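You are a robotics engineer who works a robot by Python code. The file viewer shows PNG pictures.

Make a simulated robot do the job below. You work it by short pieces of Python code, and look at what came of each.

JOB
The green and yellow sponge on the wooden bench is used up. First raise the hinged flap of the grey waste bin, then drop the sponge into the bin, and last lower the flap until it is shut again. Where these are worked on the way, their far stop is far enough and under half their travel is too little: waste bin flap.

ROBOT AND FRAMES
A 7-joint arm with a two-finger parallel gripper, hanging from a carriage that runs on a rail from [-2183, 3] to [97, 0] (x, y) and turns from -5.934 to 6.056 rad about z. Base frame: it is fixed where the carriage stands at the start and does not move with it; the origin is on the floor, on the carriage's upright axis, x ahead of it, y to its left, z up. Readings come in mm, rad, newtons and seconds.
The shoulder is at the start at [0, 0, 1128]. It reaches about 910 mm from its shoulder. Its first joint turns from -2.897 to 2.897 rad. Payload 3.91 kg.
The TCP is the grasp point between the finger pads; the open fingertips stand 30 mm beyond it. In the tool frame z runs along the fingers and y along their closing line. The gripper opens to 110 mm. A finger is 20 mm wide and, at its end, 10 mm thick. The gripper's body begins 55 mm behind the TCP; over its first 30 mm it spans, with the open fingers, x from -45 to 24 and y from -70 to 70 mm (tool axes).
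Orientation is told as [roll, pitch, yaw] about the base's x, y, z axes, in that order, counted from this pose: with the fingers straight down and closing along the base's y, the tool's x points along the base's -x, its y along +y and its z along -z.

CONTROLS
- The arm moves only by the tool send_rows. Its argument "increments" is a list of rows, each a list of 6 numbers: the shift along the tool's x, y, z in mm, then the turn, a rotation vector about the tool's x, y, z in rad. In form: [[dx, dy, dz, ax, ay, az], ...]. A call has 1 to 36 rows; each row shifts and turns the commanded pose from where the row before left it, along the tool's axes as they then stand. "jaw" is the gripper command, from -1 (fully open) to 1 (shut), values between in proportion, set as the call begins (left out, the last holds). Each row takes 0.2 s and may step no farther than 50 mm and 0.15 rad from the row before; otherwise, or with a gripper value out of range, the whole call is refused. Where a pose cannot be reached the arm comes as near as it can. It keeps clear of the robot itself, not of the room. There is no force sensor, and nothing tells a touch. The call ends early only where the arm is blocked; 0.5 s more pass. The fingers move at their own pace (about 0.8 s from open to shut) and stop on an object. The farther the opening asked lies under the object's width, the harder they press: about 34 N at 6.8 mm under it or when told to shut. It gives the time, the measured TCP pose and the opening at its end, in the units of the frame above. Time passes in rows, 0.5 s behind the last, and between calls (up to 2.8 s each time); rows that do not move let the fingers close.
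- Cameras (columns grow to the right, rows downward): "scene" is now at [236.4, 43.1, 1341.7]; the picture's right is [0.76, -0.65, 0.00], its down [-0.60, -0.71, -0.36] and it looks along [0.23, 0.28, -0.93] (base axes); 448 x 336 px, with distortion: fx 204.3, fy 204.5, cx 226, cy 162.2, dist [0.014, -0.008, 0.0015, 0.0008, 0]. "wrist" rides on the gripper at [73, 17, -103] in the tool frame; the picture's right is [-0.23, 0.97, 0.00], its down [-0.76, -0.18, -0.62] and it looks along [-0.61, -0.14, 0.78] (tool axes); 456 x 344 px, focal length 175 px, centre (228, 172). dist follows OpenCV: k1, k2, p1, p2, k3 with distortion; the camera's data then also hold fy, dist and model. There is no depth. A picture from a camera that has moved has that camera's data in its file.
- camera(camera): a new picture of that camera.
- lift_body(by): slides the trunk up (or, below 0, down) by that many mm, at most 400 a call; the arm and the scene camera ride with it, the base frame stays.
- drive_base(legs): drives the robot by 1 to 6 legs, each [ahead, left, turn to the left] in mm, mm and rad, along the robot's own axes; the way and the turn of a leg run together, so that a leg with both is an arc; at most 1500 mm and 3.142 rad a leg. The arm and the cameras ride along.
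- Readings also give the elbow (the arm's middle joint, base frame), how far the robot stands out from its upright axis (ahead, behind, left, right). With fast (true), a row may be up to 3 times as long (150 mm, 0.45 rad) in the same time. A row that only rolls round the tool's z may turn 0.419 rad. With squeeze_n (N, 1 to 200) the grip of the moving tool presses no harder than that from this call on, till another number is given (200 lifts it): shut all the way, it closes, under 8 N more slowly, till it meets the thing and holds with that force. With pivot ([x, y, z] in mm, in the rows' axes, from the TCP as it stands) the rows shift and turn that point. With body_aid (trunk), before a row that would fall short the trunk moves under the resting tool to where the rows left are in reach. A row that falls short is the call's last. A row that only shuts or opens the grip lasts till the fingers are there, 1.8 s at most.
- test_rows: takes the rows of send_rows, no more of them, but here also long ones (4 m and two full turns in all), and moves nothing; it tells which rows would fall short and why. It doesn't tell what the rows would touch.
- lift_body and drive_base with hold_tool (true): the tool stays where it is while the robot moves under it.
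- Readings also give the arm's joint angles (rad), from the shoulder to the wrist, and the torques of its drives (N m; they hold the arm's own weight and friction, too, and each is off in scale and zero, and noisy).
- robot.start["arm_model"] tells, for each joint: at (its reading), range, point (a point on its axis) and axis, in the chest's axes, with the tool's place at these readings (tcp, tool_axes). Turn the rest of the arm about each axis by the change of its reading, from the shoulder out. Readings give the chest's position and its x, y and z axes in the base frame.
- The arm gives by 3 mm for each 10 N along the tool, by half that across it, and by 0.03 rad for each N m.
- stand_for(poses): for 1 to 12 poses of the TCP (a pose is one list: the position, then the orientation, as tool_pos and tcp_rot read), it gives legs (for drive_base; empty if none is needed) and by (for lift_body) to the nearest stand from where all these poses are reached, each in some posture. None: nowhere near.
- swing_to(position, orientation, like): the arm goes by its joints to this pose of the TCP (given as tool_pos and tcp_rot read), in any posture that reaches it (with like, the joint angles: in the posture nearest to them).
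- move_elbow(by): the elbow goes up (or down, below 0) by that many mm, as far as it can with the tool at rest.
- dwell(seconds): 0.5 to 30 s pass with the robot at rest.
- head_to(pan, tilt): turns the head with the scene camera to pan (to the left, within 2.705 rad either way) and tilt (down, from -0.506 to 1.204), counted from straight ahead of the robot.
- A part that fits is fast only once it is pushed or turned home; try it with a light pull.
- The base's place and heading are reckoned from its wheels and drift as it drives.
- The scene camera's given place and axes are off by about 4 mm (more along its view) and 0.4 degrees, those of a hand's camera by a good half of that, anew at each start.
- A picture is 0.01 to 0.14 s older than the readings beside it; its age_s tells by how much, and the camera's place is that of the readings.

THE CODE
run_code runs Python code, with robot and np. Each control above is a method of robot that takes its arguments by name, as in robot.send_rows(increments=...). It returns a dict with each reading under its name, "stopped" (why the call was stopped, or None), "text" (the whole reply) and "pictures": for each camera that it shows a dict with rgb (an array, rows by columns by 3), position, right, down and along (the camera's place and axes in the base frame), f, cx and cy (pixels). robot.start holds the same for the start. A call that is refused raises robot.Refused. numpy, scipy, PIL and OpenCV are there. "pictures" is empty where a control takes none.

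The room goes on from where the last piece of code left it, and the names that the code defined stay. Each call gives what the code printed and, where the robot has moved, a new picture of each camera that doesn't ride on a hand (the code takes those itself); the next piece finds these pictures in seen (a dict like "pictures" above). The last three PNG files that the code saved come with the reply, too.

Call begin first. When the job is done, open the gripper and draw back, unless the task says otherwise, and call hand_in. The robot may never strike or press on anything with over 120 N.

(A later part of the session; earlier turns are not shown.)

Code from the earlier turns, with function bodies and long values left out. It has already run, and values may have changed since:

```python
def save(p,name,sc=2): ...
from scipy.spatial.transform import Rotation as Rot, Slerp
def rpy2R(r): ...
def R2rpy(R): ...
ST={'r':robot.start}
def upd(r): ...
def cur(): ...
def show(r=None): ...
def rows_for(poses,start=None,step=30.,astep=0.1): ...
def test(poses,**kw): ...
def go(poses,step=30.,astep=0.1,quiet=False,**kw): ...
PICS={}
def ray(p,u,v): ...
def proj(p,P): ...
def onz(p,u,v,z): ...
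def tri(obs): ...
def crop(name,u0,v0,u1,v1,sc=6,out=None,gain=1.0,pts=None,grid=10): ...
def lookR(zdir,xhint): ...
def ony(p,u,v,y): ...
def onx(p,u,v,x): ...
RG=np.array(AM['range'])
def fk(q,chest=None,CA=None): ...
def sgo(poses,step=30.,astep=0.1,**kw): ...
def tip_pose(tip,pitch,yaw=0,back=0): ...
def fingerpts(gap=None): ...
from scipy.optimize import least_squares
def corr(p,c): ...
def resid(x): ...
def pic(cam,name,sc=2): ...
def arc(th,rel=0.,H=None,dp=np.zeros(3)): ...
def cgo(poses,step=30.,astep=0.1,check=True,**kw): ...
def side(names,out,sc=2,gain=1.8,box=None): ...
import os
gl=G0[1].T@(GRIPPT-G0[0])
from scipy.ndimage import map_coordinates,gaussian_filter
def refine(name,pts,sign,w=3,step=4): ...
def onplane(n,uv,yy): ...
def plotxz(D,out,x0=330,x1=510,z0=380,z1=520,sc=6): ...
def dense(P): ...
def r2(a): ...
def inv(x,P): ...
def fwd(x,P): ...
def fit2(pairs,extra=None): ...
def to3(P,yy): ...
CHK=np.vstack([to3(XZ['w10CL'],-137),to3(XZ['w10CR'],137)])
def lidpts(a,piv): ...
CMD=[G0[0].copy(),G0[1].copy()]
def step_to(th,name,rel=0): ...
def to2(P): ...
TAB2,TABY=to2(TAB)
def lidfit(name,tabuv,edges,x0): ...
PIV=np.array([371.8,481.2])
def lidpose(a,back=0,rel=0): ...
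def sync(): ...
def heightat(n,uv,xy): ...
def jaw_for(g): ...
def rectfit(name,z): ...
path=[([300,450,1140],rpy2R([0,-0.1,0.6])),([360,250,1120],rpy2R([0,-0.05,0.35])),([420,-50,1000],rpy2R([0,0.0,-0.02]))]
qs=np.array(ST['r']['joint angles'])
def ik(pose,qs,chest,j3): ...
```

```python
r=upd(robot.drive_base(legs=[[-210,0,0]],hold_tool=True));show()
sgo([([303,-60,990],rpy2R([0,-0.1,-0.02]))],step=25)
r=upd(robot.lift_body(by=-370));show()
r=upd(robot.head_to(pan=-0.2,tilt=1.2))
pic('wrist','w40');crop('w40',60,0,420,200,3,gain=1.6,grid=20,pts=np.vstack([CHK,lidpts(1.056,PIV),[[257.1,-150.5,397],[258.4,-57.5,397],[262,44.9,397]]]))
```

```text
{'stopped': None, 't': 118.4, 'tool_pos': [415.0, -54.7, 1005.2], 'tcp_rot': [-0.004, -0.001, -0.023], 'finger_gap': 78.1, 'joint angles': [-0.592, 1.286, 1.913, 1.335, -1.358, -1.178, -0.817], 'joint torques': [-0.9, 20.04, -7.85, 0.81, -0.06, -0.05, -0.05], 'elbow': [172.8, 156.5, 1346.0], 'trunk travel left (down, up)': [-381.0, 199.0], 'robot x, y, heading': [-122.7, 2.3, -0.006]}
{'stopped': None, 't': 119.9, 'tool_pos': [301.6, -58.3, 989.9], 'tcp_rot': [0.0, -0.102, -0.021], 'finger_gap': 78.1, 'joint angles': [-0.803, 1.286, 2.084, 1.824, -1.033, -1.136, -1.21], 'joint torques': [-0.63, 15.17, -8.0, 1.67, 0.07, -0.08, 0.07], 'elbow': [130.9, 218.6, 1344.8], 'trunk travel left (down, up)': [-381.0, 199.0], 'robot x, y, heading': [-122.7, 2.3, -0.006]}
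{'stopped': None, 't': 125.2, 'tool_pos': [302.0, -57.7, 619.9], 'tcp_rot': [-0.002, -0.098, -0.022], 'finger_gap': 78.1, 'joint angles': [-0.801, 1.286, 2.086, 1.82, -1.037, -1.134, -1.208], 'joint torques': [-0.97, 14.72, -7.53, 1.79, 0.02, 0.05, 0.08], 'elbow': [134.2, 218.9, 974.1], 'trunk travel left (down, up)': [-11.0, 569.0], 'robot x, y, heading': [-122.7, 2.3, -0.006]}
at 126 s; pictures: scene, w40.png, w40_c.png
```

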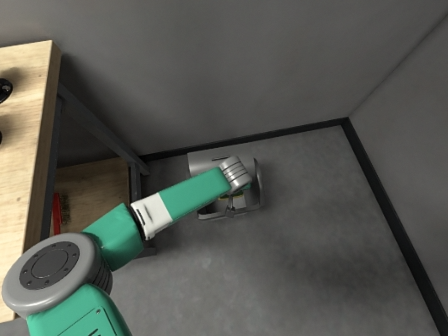

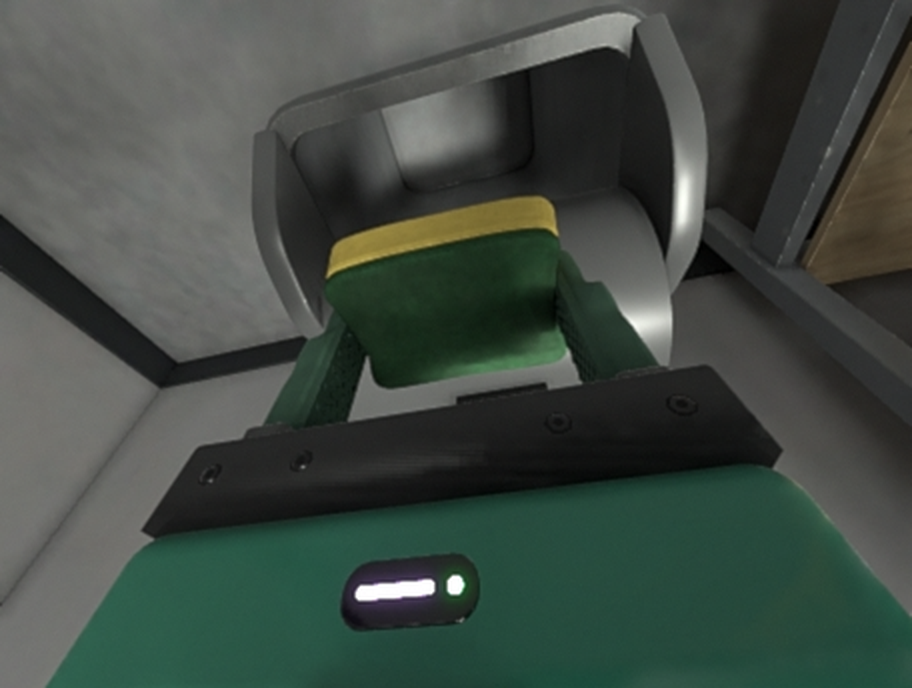

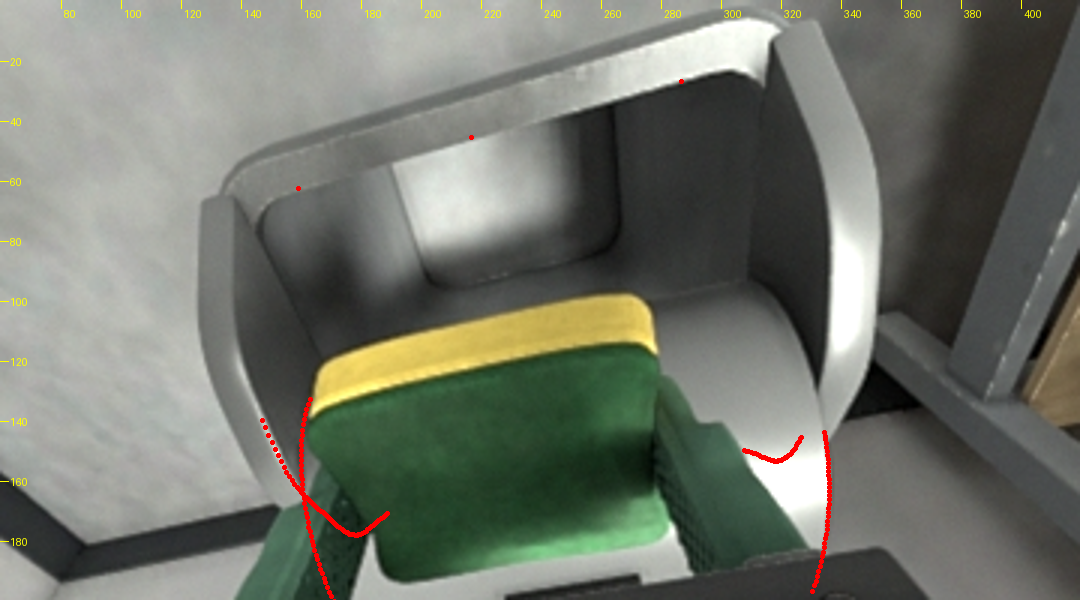

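```python
Rd=rpy2R([0,-0.22,-0.02])
sgo([([302,-56,510],Rd)],step=18)
pic('wrist','w41')
sgo([([303,-56,418],Rd)],step=12)
pic('wrist','w42');pic('scene','s42');crop('s42',170,130,290,240,8,gain=1.7)
os.remove('s42.png')
```

```text
{'stopped': None, 't': 128.1, 'tool_pos': [304.8, -55.5, 510.6], 'tcp_rot': [0.004, -0.221, -0.018], 'finger_gap': 78.1, 'joint angles': [-0.773, 1.096, 2.21, 1.6, -0.737, -0.951, -1.279], 'joint torques': [-0.84, 14.65, -6.66, 3.57, 0.22, -0.01, 0.05], 'elbow': [120.5, 194.8, 906.5], 'trunk travel left (down, up)': [-11.0, 569.0], 'robot x, y, heading': [-122.7, 2.3, -0.006]}
{'stopped': None, 't': 130.2, 'tool_pos': [299.1, -57.5, 420.9], 'tcp_rot': [-0.008, -0.219, -0.016], 'finger_gap': 78.1, 'joint angles': [-0.689, 0.923, 2.225, 1.283, -0.698, -0.778, -1.211], 'joint torques': [-1.0, 15.09, -5.02, 2.2, 0.04, 0.16, -0.03], 'elbow': [99.4, 147.9, 855.2], 'trunk travel left (down, up)': [-11.0, 569.0], 'robot x, y, heading': [-122.7, 2.3, -0.006]}
at 130 s; pictures: scene, w41.png, w42.png, s42_c.png
```

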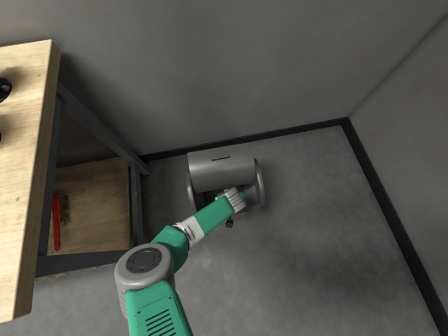

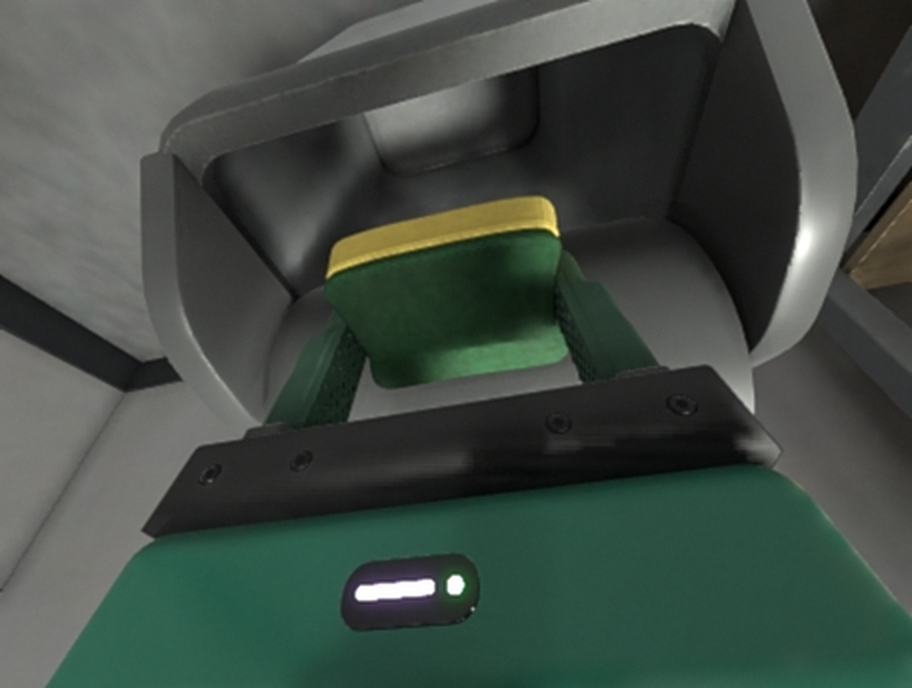

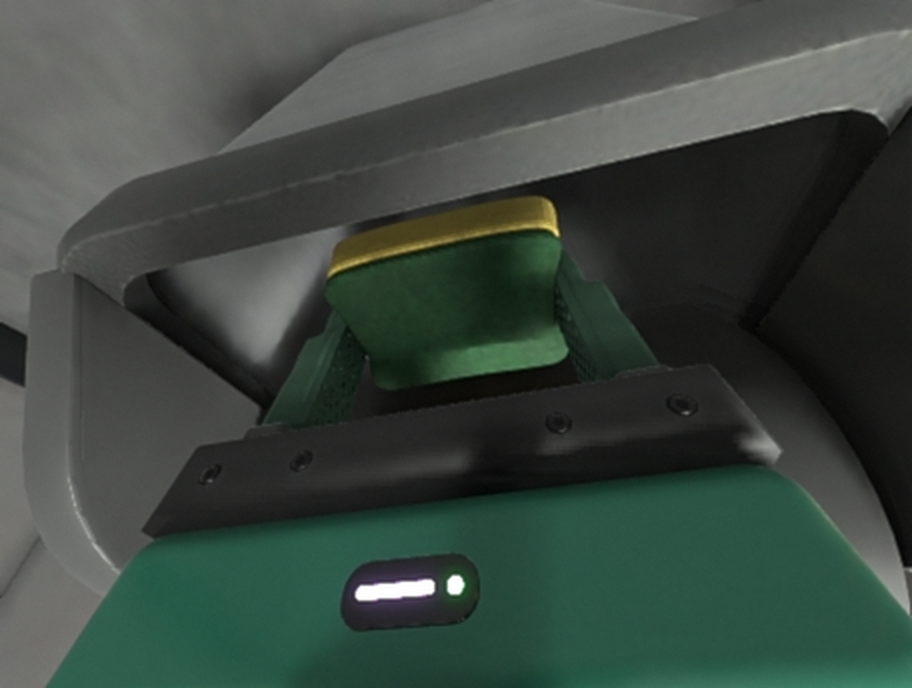

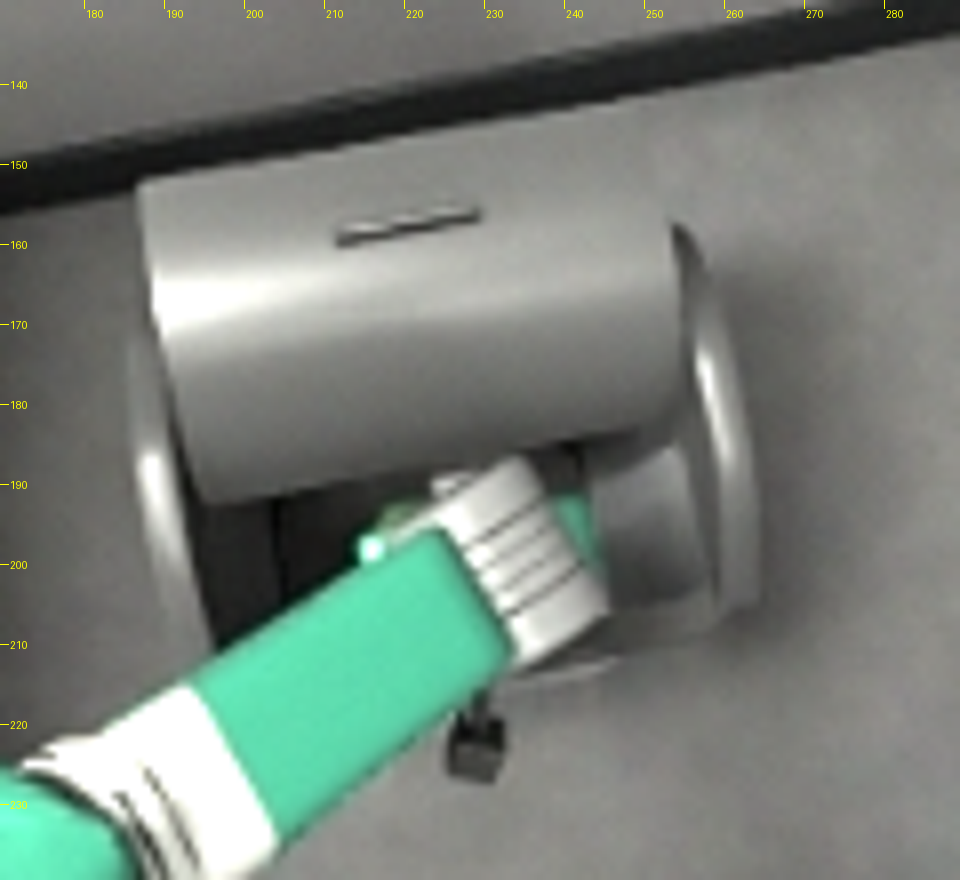

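```python
sgo([([304,-56,400],Rd)],step=8)
r=upd(robot.send_rows(increments=[[0,0,0,0,0,0]]*2,jaw=jaw_for(88)))
r=upd(robot.send_rows(increments=[[0,0,0,0,0,0]]*4,jaw=-1));show()
pic('wrist','w43')
sgo([([300,-56,520],Rd),([345,-60,640],rpy2R([0,0.3,-0.02]))],step=20,astep=0.08)
pic('wrist','w44');crop('w44',90,0,420,200,4,gain=1.6,grid=20,pts=np.vstack([CHK,lidpts(1.056,PIV)]))
```

```text
{'stopped': None, 't': 131.3, 'tool_pos': [304.9, -55.3, 397.9], 'tcp_rot': [0.002, -0.222, -0.018], 'finger_gap': 78.1, 'joint angles': [-0.632, 0.887, 2.215, 1.162, -0.724, -0.723, -1.18], 'joint torques': [-0.69, 14.57, -5.34, 2.07, 0.22, 0.11, -0.04], 'elbow': [105.3, 128.8, 846.5], 'trunk travel left (down, up)': [-11.0, 569.0], 'robot x, y, heading': [-122.7, 2.3, -0.006]}
{'stopped': None, 't': 134.1, 'tool_pos': [305.0, -55.4, 397.8], 'tcp_rot': [0.002, -0.222, -0.018], 'finger_gap': 109.4, 'joint angles': [-0.632, 0.885, 2.215, 1.162, -0.724, -0.723, -1.18], 'joint torques': [-1.26, 14.8, -5.1, 1.79, 0.21, 0.07, 0.05], 'elbow': [103.7, 131.1, 848.0], 'trunk travel left (down, up)': [-11.0, 569.0], 'robot x, y, heading': [-122.7, 2.3, -0.006]}
{'stopped': None, 't': 137.4, 'tool_pos': [344.4, -62.1, 639.8], 'tcp_rot': [0.002, 0.3, -0.025], 'finger_gap': 109.4, 'joint angles': [-0.585, 1.274, 1.916, 1.36, -1.56, -1.391, -0.789], 'joint torques': [-0.58, 20.09, -8.21, 1.45, -0.18, -0.41, -0.04], 'elbow': [176.0, 155.7, 971.4], 'trunk travel left (down, up)': [-11.0, 569.0], 'robot x, y, heading': [-122.7, 2.3, -0.006]}
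at 137 s; pictures: scene, w43.png, w44.png, w44_c.png
```

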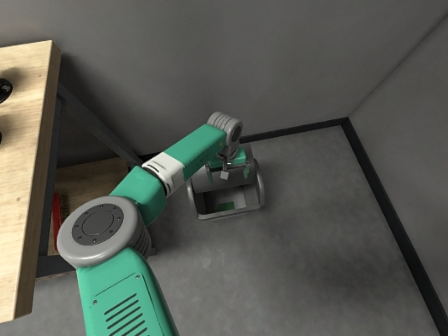

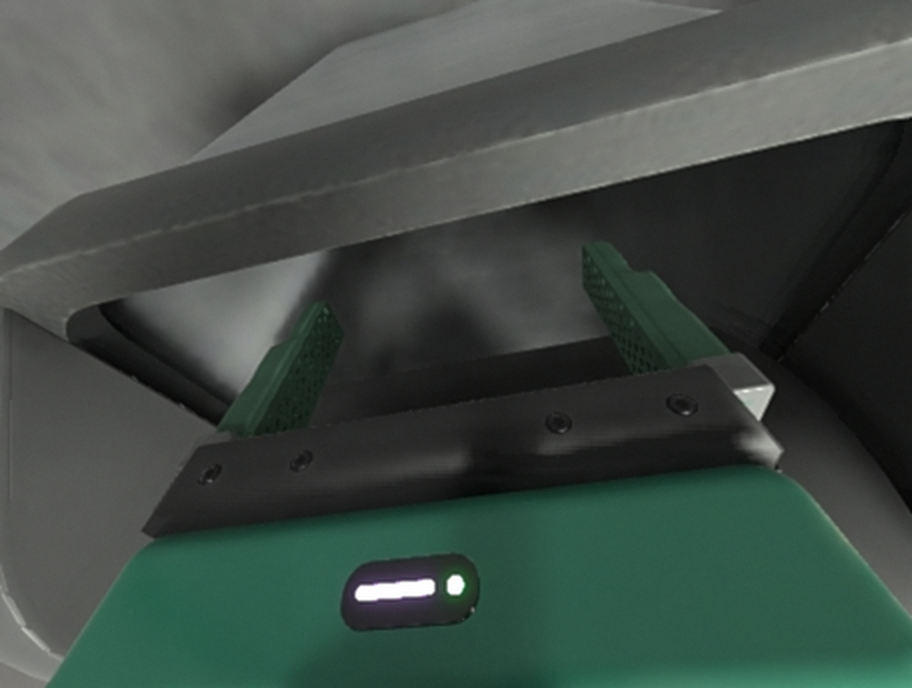

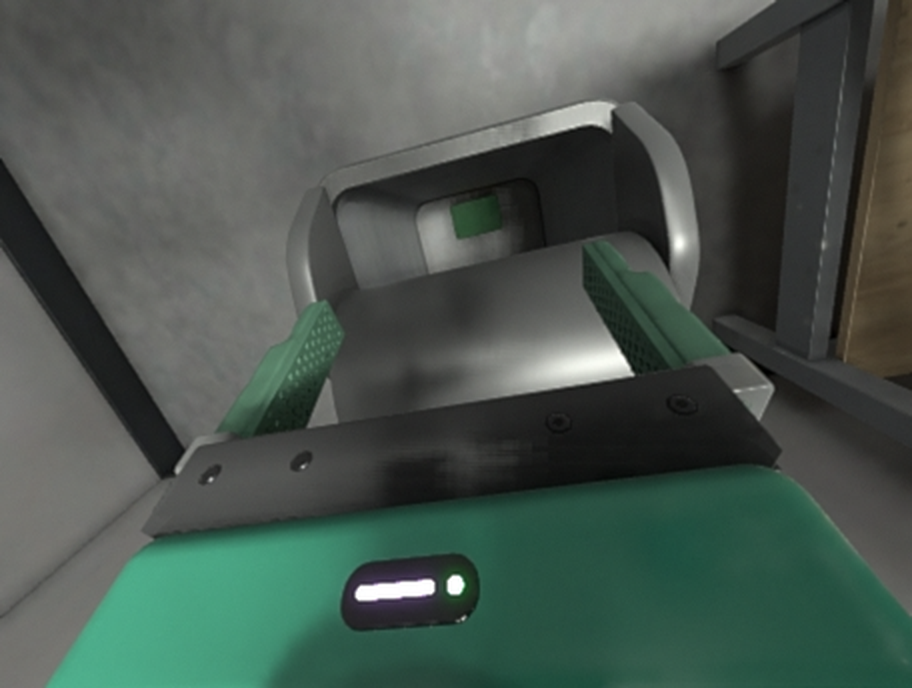

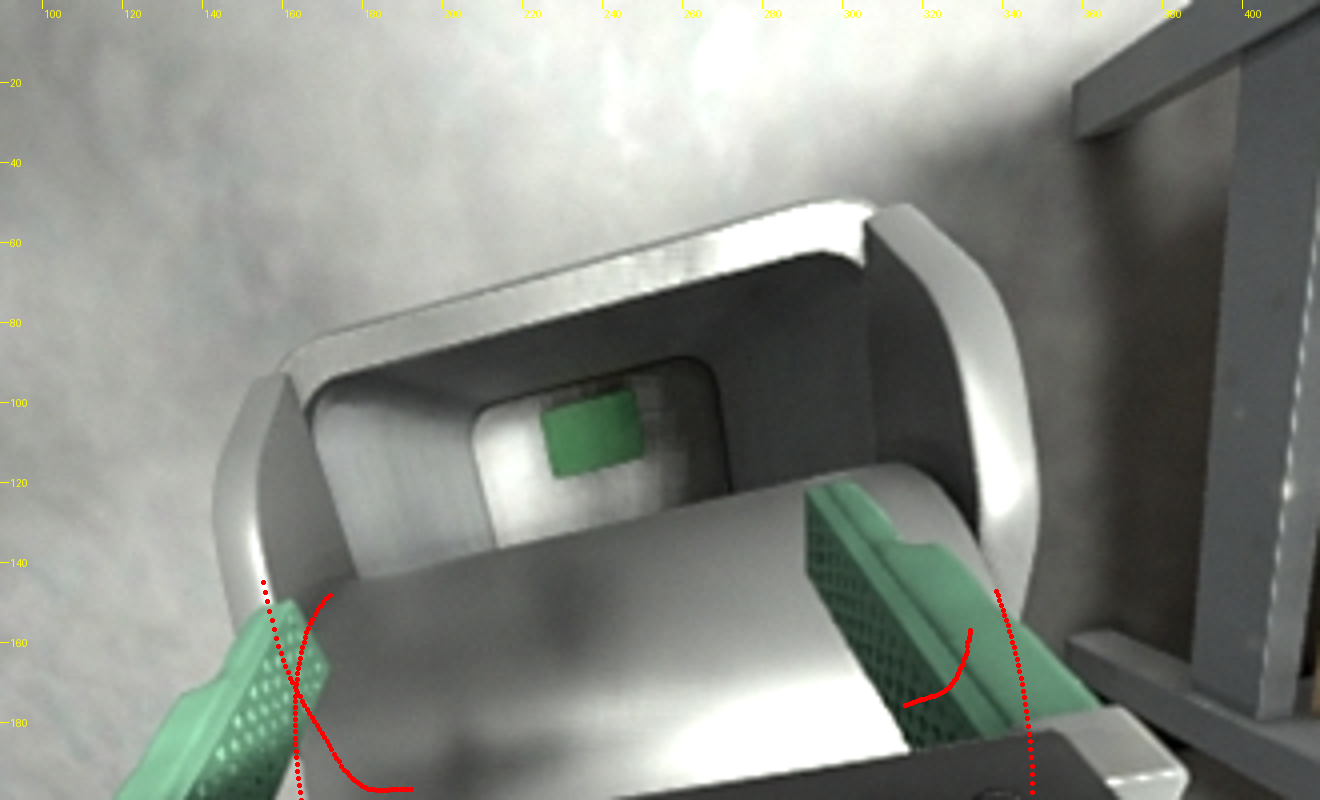

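```python
sgo([lidpose(1.056,back=50)],step=20,astep=0.08,jaw=jaw_for(98))
r=upd(robot.drive_base(legs=[[211,0,0]],hold_tool=True));show()
r=upd(robot.lift_body(by=ST['r']['trunk travel left (down, up)'][0]+3,hold_tool=True));show()
sgo([lidpose(1.056,back=22)],step=8)
pic('wrist','w45')
def tabpts(a): return np.array([to3([q],y)[0] for q,y in zip((TAB2-PIV)@r2(a).T+PIV,TABY)])
crop('w45',0,0,456,215,3,gain=1.6,pts=np.vstack([CHK,lidpts(1.056,PIV),tabpts(1.056)]),grid=20)
crop('w45',170,105,290,175,10,gain=1.5,grid=5,out='w45_d.png',pts=tabpts(1.056));os.remove('w45.png')
```

```text
{'stopped': None, 't': 139.8, 'tool_pos': [417.6, -54.0, 616.4], 'tcp_rot': [-0.002, -0.399, -0.017], 'finger_gap': 97.9, 'joint angles': [-0.707, 1.269, 2.049, 1.58, -0.812, -0.942, -1.23], 'joint torques': [-0.93, 17.56, -7.7, 1.79, 0.45, 0.05, 0.01], 'elbow': [150.4, 189.4, 968.0], 'trunk travel left (down, up)': [-11.0, 569.0], 'robot x, y, heading': [-122.7, 2.3, -0.006]}
{'stopped': None, 't': 144.5, 'tool_pos': [417.3, -52.4, 616.5], 'tcp_rot': [-0.001, -0.396, -0.013], 'finger_gap': 97.9, 'joint angles': [-1.023, 1.215, 2.337, 2.206, -0.372, -1.225, -1.587], 'joint torques': [-0.93, 11.95, -6.09, 4.5, 0.58, 0.02, 0.11], 'elbow': [278.8, 262.2, 939.4], 'trunk travel left (down, up)': [-10.0, 570.0], 'robot x, y, heading': [86.3, 0.4, -0.003]}
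{'stopped': None, 't': 145.3, 'tool_pos': [419.2, -51.3, 616.6], 'tcp_rot': [-0.001, -0.398, -0.014], 'finger_gap': 97.9, 'joint angles': [-1.026, 1.223, 2.328, 2.22, -0.382, -1.234, -1.583], 'joint torques': [-0.28, 12.0, -5.69, 4.33, 0.51, 0.03, 0.03], 'elbow': [276.3, 263.8, 935.6], 'trunk travel left (down, up)': [-3.0, 577.0], 'robot x, y, heading': [86.3, 0.4, -0.003]}
{'stopped': None, 't': 146.5, 'tool_pos': [425.9, -55.4, 591.3], 'tcp_rot': [-0.001, -0.396, -0.014], 'finger_gap': 97.9, 'joint angles': [-1.007, 1.176, 2.344, 2.133, -0.356, -1.192, -1.573], 'joint torques': [-1.64, 12.68, -5.79, 4.33, 0.53, -0.1, -0.03], 'elbow': [280.4, 256.4, 923.0], 'trunk travel left (down, up)': [-3.0, 577.0], 'robot x, y, heading': [86.3, 0.4, -0.003]}
at 146 s; pictures: scene, w45_c.png, w45_d.png
```

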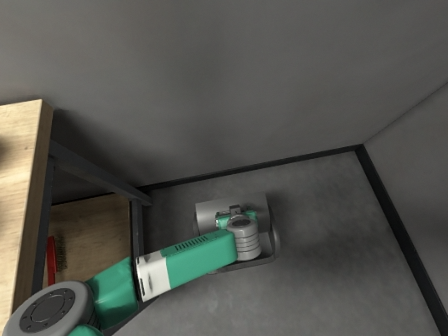

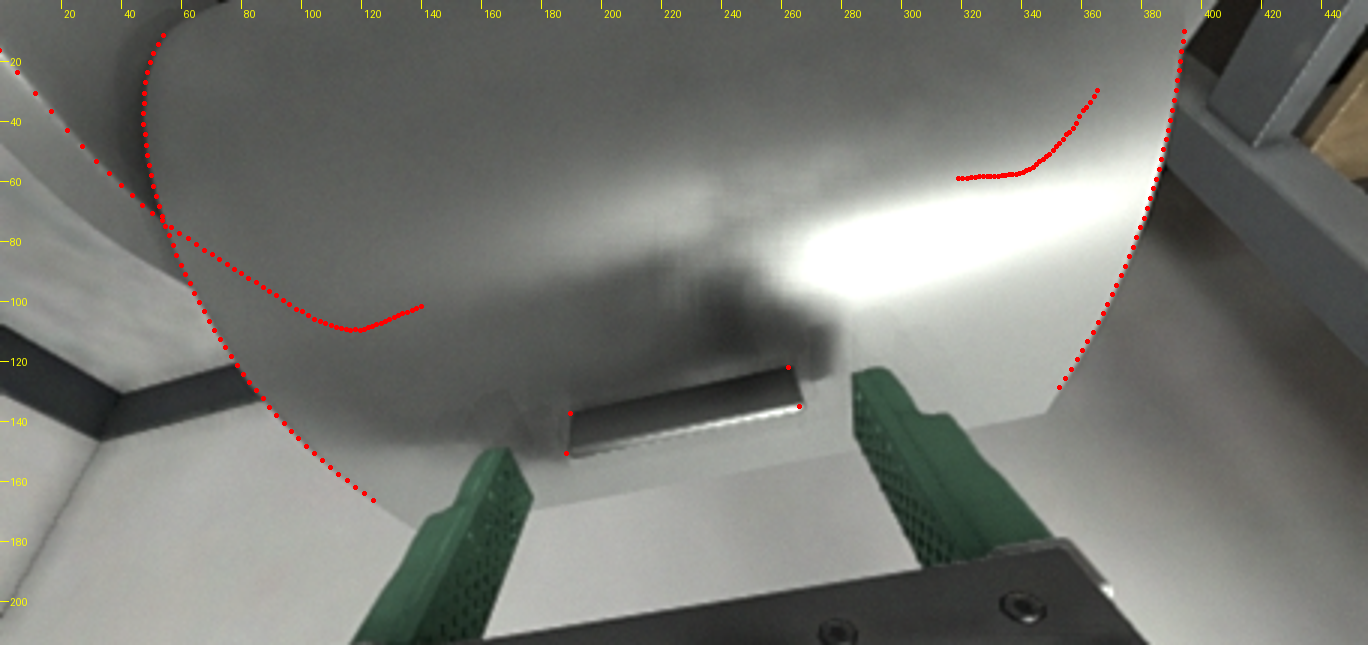

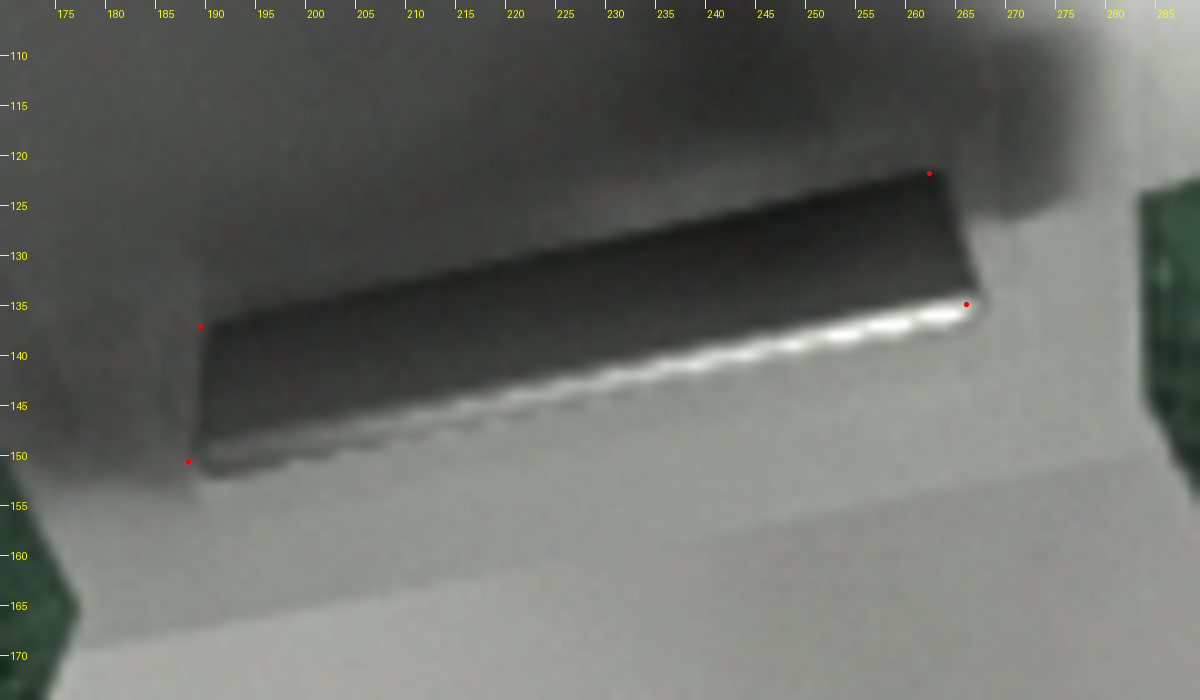

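```python
r=upd(robot.move_elbow(by=70));show()
sync();cgo([lidpose(1.056,back=10)],step=6)
sync();cgo([lidpose(1.056,back=0.5)],step=5)
r=upd(robot.send_rows(increments=[[0,0,0,0,0,0]]*5,jaw=1,squeeze_n=22));show()
pic('wrist','w46')
G0=cur();sync();GRIPPT=G0[0]+G0[1]@gl
if 70<ST['r']['finger_gap']<78:
    cgo([arc(t) for t in np.linspace(0,-0.55,15)[1:]])
    pic('wrist','w47');crop('w47',0,0,456,215,3,gain=1.6,pts=np.vstack([CHK,lidpts(0.506,PIV),tabpts(0.506)]),grid=20);os.remove('w47.png')
```

```text
{'stopped': None, 't': 147.6, 'tool_pos': [426.2, -54.9, 591.5], 'tcp_rot': [-0.003, -0.398, -0.013], 'finger_gap': 97.9, 'joint angles': [-0.738, 1.417, 2.473, 2.14, -0.387, -1.061, -1.944], 'joint torques': [-1.03, 13.73, -6.04, 2.73, 0.36, -0.14, 0.09], 'elbow': [355.1, 217.0, 994.4], 'trunk travel left (down, up)': [-3.0, 577.0], 'robot x, y, heading': [86.3, 0.4, -0.003]}
{'stopped': None, 't': 148.7, 'tool_pos': [432.4, -54.4, 579.4], 'tcp_rot': [-0.001, -0.397, -0.024], 'finger_gap': 97.9, 'joint angles': [-0.78, 1.361, 2.454, 2.098, -0.379, -1.056, -1.866], 'joint torques': [-0.76, 13.84, -4.96, 3.65, 0.43, -0.28, -0.01], 'elbow': [344.7, 223.9, 979.2], 'trunk travel left (down, up)': [-3.0, 577.0], 'robot x, y, heading': [86.3, 0.4, -0.003]}
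err [ 0.153 -0.591 -0.325] [ 0.001  0.001 -0.005]
{'stopped': None, 't': 149.4, 'tool_pos': [435.4, -52.5, 571.1], 'tcp_rot': [-0.002, -0.398, -0.023], 'finger_gap': 97.9, 'joint angles': [-0.778, 1.349, 2.459, 2.07, -0.37, -1.042, -1.859], 'joint torques': [-1.23, 14.08, -5.72, 3.55, 0.41, -0.09, -0.05], 'elbow': [345.0, 223.7, 972.1], 'trunk travel left (down, up)': [-3.0, 577.0], 'robot x, y, heading': [86.3, 0.4, -0.003]}
err [-0.528  1.394  0.133] [-0.     0.    -0.005]
{'stopped': None, 't': 151.3, 'tool_pos': [435.1, -53.5, 571.7], 'tcp_rot': [0.0, -0.399, -0.016], 'finger_gap': 74.5, 'joint angles': [-0.78, 1.344, 2.456, 2.07, -0.372, -1.049, -1.861], 'joint torques': [-1.07, 13.91, -5.03, 2.77, 0.13, -0.44, -0.01], 'elbow': [343.9, 222.7, 971.2], 'trunk travel left (down, up)': [-3.0, 577.0], 'robot x, y, heading': [86.3, 0.4, -0.003]}
{'stopped': None, 't': 154.6, 'tool_pos': [472.3, -52.4, 524.0], 'tcp_rot': [-0.005, 0.159, -0.014], 'finger_gap': 74.4, 'joint angles': [-0.656, 1.243, 2.246, 1.557, -1.342, -1.002, -1.038], 'joint torques': [-1.72, 17.28, -7.12, 1.94, 0.48, 0.19, 0.01], 'elbow': [365.4, 176.8, 944.6], 'trunk travel left (down, up)': [-3.0, 577.0], 'robot x, y, heading': [86.3, 0.4, -0.003]}
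err [-0.764  1.859 -1.28 ] [-0.007  0.008  0.003]
at 155 s; pictures: scene, w46.png, w47_c.png
```

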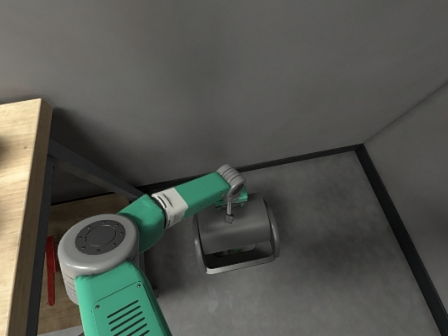

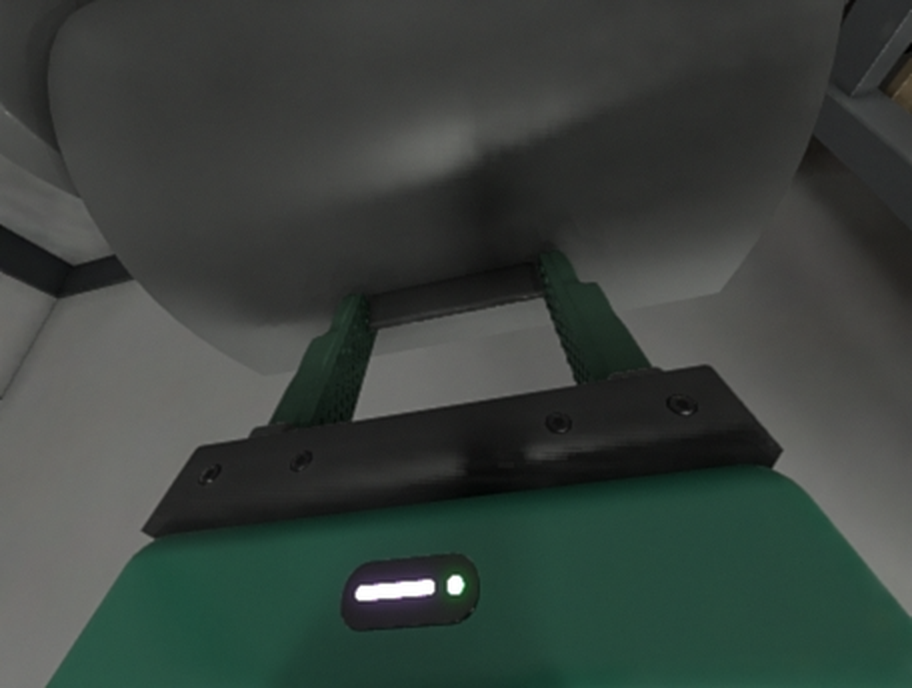

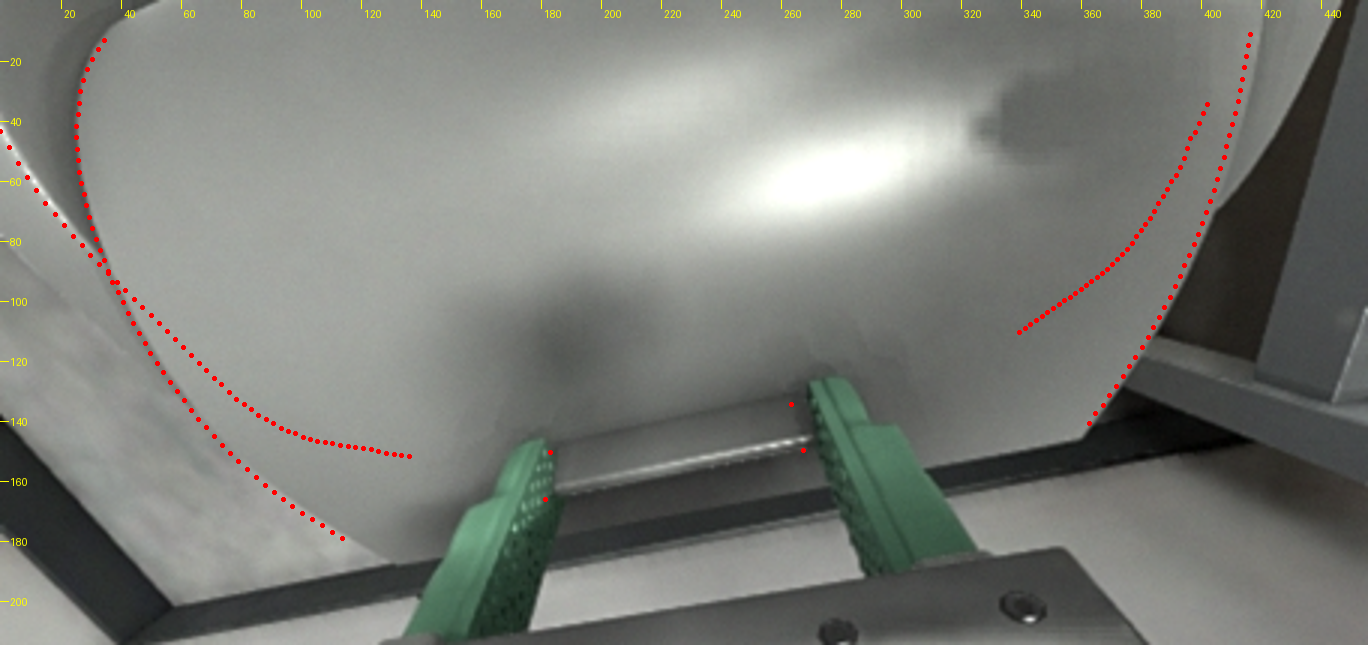

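```python
cgo([arc(t) for t in np.r_[np.linspace(-0.55,-0.95,11)[1:],np.linspace(-0.95,-1.056,7)[1:]]])
pic('wrist','w48');crop('w48',0,0,456,215,3,gain=1.6,pts=np.vstack([CHK,lidpts(0,PIV),tabpts(0)]),grid=20);os.remove('w48.png')
side(['w10','w48'],'cmp.png',3,1.9,(0,0,456,205))
```

```text
{'stopped': None, 't': 158.1, 'tool_pos': [479.8, -52.9, 470.0], 'tcp_rot': [-0.003, 0.662, -0.019], 'finger_gap': 74.4, 'joint angles': [-0.26, 0.96, 2.002, 0.618, -1.805, -1.445, -0.37], 'joint torques': [-0.29, 19.49, -3.55, -0.32, 0.05, 0.18, 0.03], 'elbow': [369.4, 37.0, 861.0], 'trunk travel left (down, up)': [-3.0, 577.0], 'robot x, y, heading': [86.3, 0.4, -0.003]}
err [-1.94   1.533 -0.683] [-0.006  0.005  0.001]
at 158 s; pictures: scene, w48_c.png, cmp.png
```

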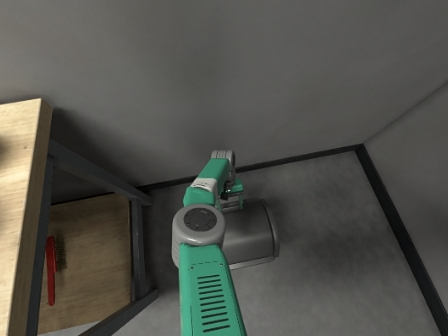

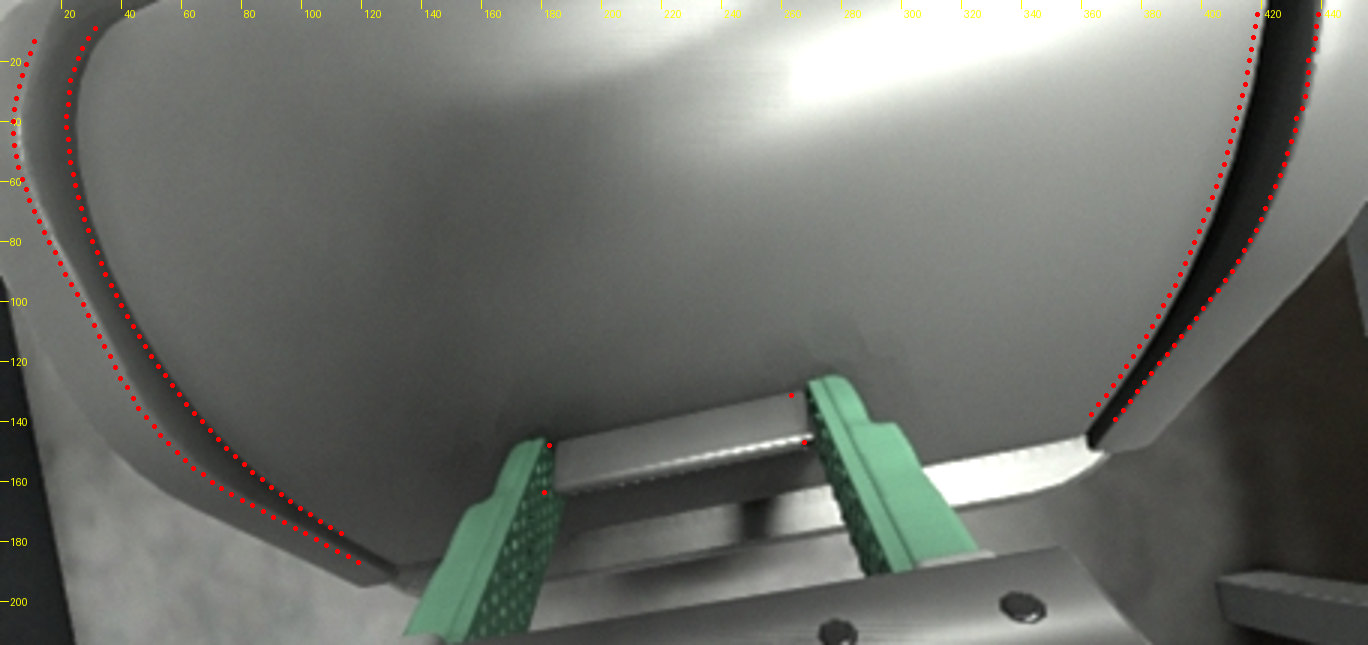

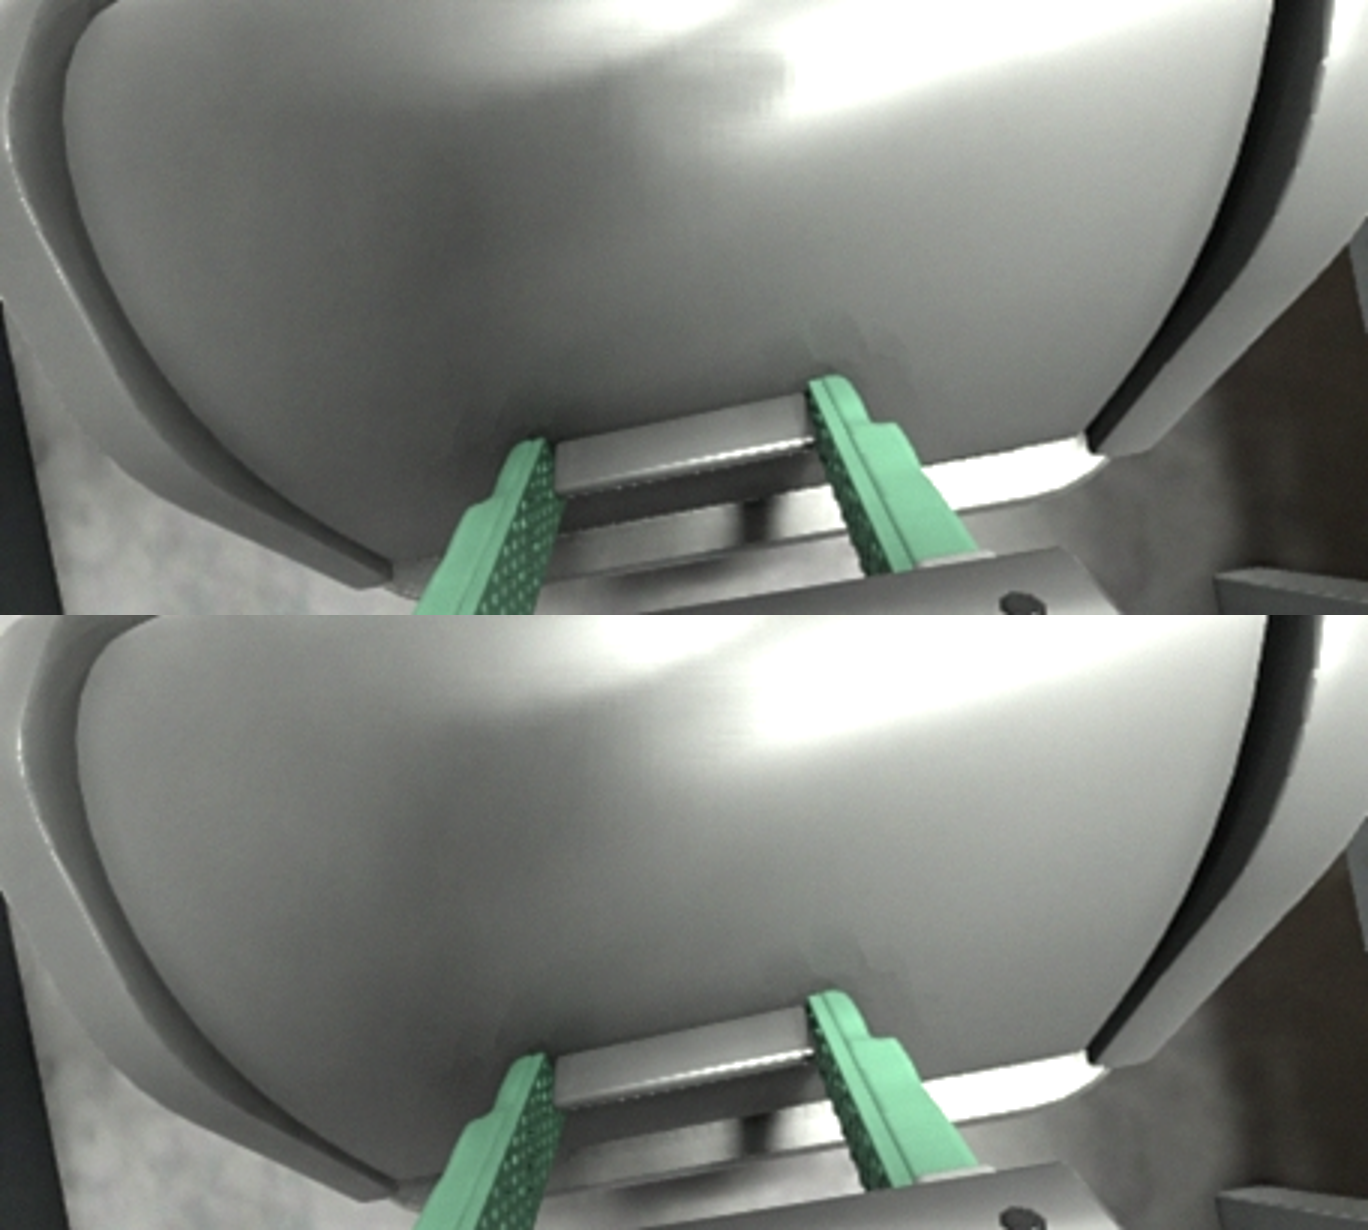

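```python
cgo([arc(t) for t in (-1.069,-1.082)])
pic('wrist','w49');os.remove('w49.png')
side(['w10','w49'],'cmp.png',3,1.9,(0,0,456,205))
def rimband(n):
    g=PICS[n]['rgb'].astype(float).mean(2);out=[]
    for u in (315,325,335):
        k=np.arange(135,180,0.1);val=map_coordinates(gaussian_filter(g,0.5),[k,np.full_like(k,u)],order=3);d=np.gradient(val);out.append((round(k[d.argmax()],1),round(k[d.argmin()]-k[d.argmax()],1)))
    return out
for n in ['w9','w10','w48','w49']: print(n,rimband(n))
```

```text
{'stopped': None, 't': 158.8, 'tool_pos': [480.1, -52.8, 467.3], 'tcp_rot': [-0.005, 0.686, -0.019], 'finger_gap': 74.4, 'joint angles': [-0.199, 0.937, 1.974, 0.504, -1.827, -1.477, -0.311], 'joint torques': [-0.56, 19.86, -3.11, -0.99, -0.02, 0.06, 0.03], 'elbow': [364.4, 23.3, 858.9], 'trunk travel left (down, up)': [-3.0, 577.0], 'robot x, y, heading': [86.3, 0.4, -0.003]}
err [-1.329  1.627 -0.529] [-0.007  0.003  0.002]
w9 [(np.float64(135.0), np.float64(20.6)), (np.float64(135.1), np.float64(34.5)), (np.float64(145.1), np.float64(24.9))]
w10 [(np.float64(154.2), np.float64(12.3)), (np.float64(152.3), np.float64(15.6)), (np.float64(150.4), np.float64(16.0))]
w48 [(np.float64(153.9), np.float64(12.6)), (np.float64(152.3), np.float64(14.4)), (np.float64(150.4), np.float64(14.5))]
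w49 [(np.float64(154.8), np.float64(11.7)), (np.float64(153.2), np.float64(15.5)), (np.float64(151.3), np.float64(16.1))]
at 159 s; pictures: scene, cmp.png
```

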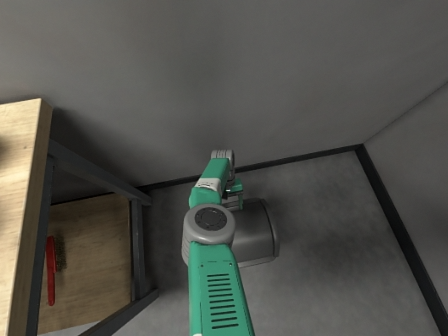

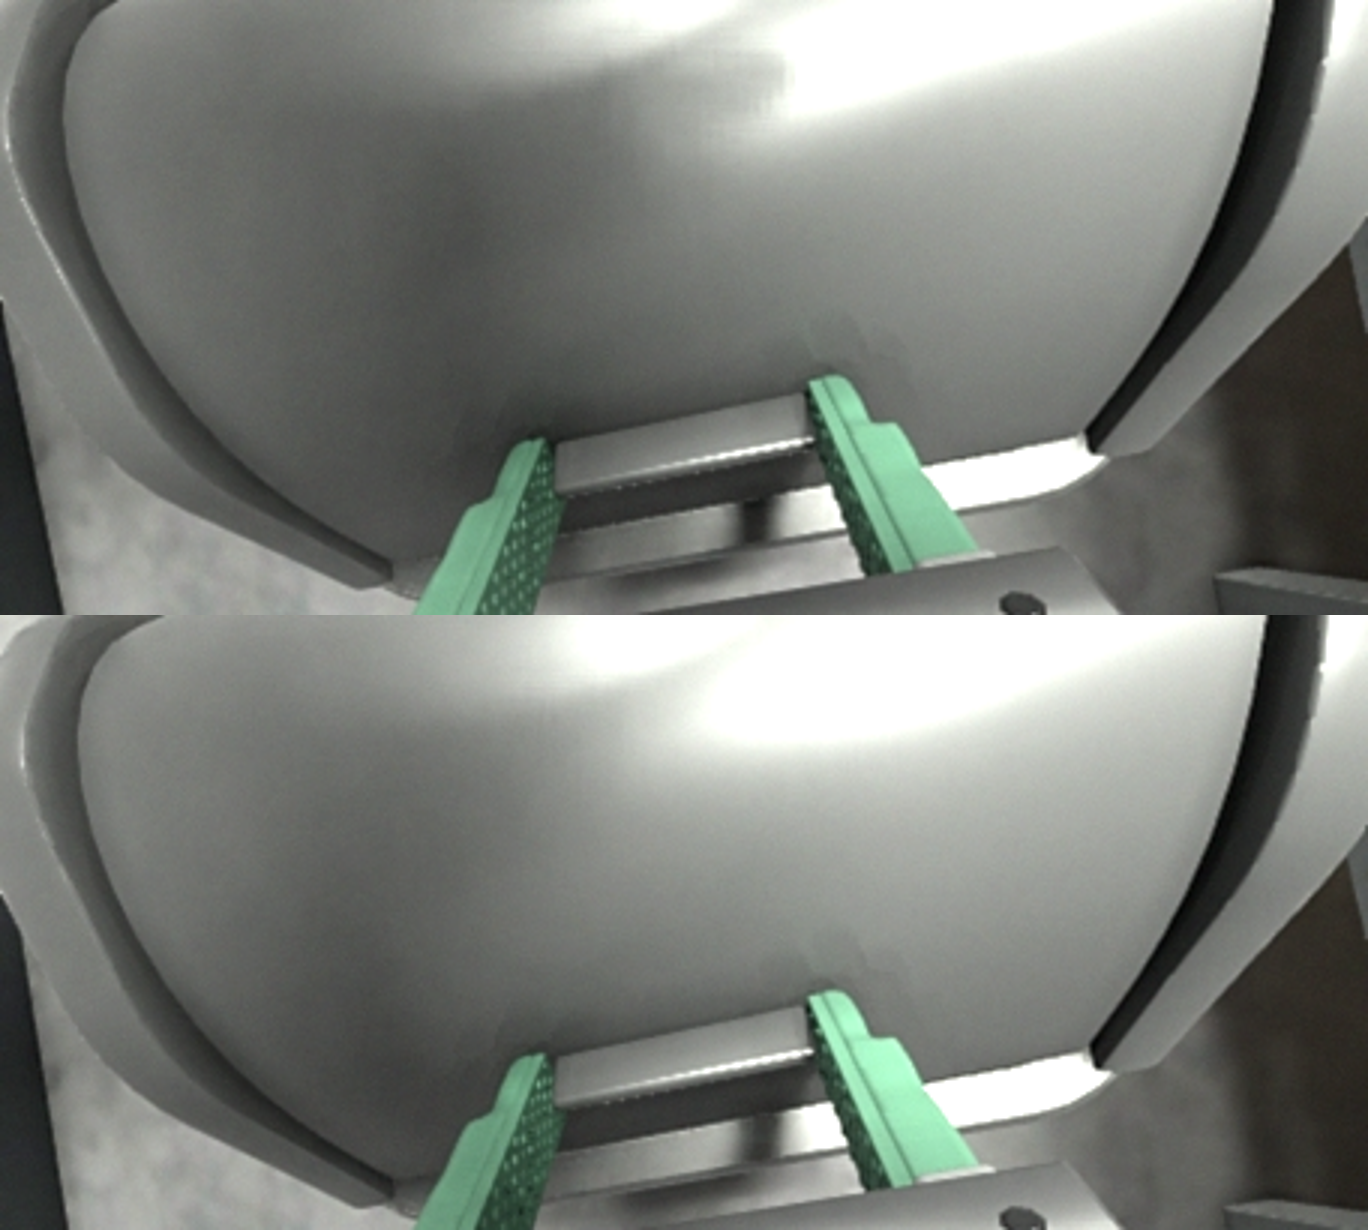

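```python
r=upd(robot.send_rows(increments=[[0,0,0,0,0,0]]*4,jaw=-1,squeeze_n=200));show()
sync()
cgo([(CMD[0]+np.array([5,0,18]),rpy2R([0,0.65,-0.02])),(np.array([500,-54.5,500.6]),rpy2R([0,0.625,0]))],step=7)
pic('wrist','w50');crop('w50',0,0,456,215,3,gain=1.6,pts=np.vstack([CHK,lidpts(0,PIV),tabpts(0)]),grid=20);os.remove('w50.png')
side(['w6','w50'],'cmp.png',3,1.9,(0,0,456,205))
```

```text
{'stopped': None, 't': 159.9, 'tool_pos': [481.1, -54.0, 466.9], 'tcp_rot': [0.008, 0.686, -0.012], 'finger_gap': 109.8, 'joint angles': [-0.185, 0.934, 1.972, 0.487, -1.827, -1.478, -0.312], 'joint torques': [-0.75, 18.68, -2.58, -0.55, -0.12, -0.73, -0.05], 'elbow': [366.1, 19.3, 857.8], 'trunk travel left (down, up)': [-3.0, 577.0], 'robot x, y, heading': [86.3, 0.4, -0.003]}
{'stopped': None, 't': 161.6, 'tool_pos': [500.6, -53.6, 500.9], 'tcp_rot': [-0.002, 0.623, 0.0], 'finger_gap': 109.8, 'joint angles': [-0.316, 1.035, 2.018, 0.738, -1.812, -1.443, -0.442], 'joint torques': [-1.2, 18.87, -4.44, -0.8, -0.36, -0.65, -0.01], 'elbow': [379.5, 61.4, 887.8], 'trunk travel left (down, up)': [-3.0, 577.0], 'robot x, y, heading': [86.3, 0.4, -0.003]}
err [0.6 0.9 0.3] [-0.002 -0.002  0.001]
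at 162 s; pictures: scene, w50_c.png, cmp.png
```

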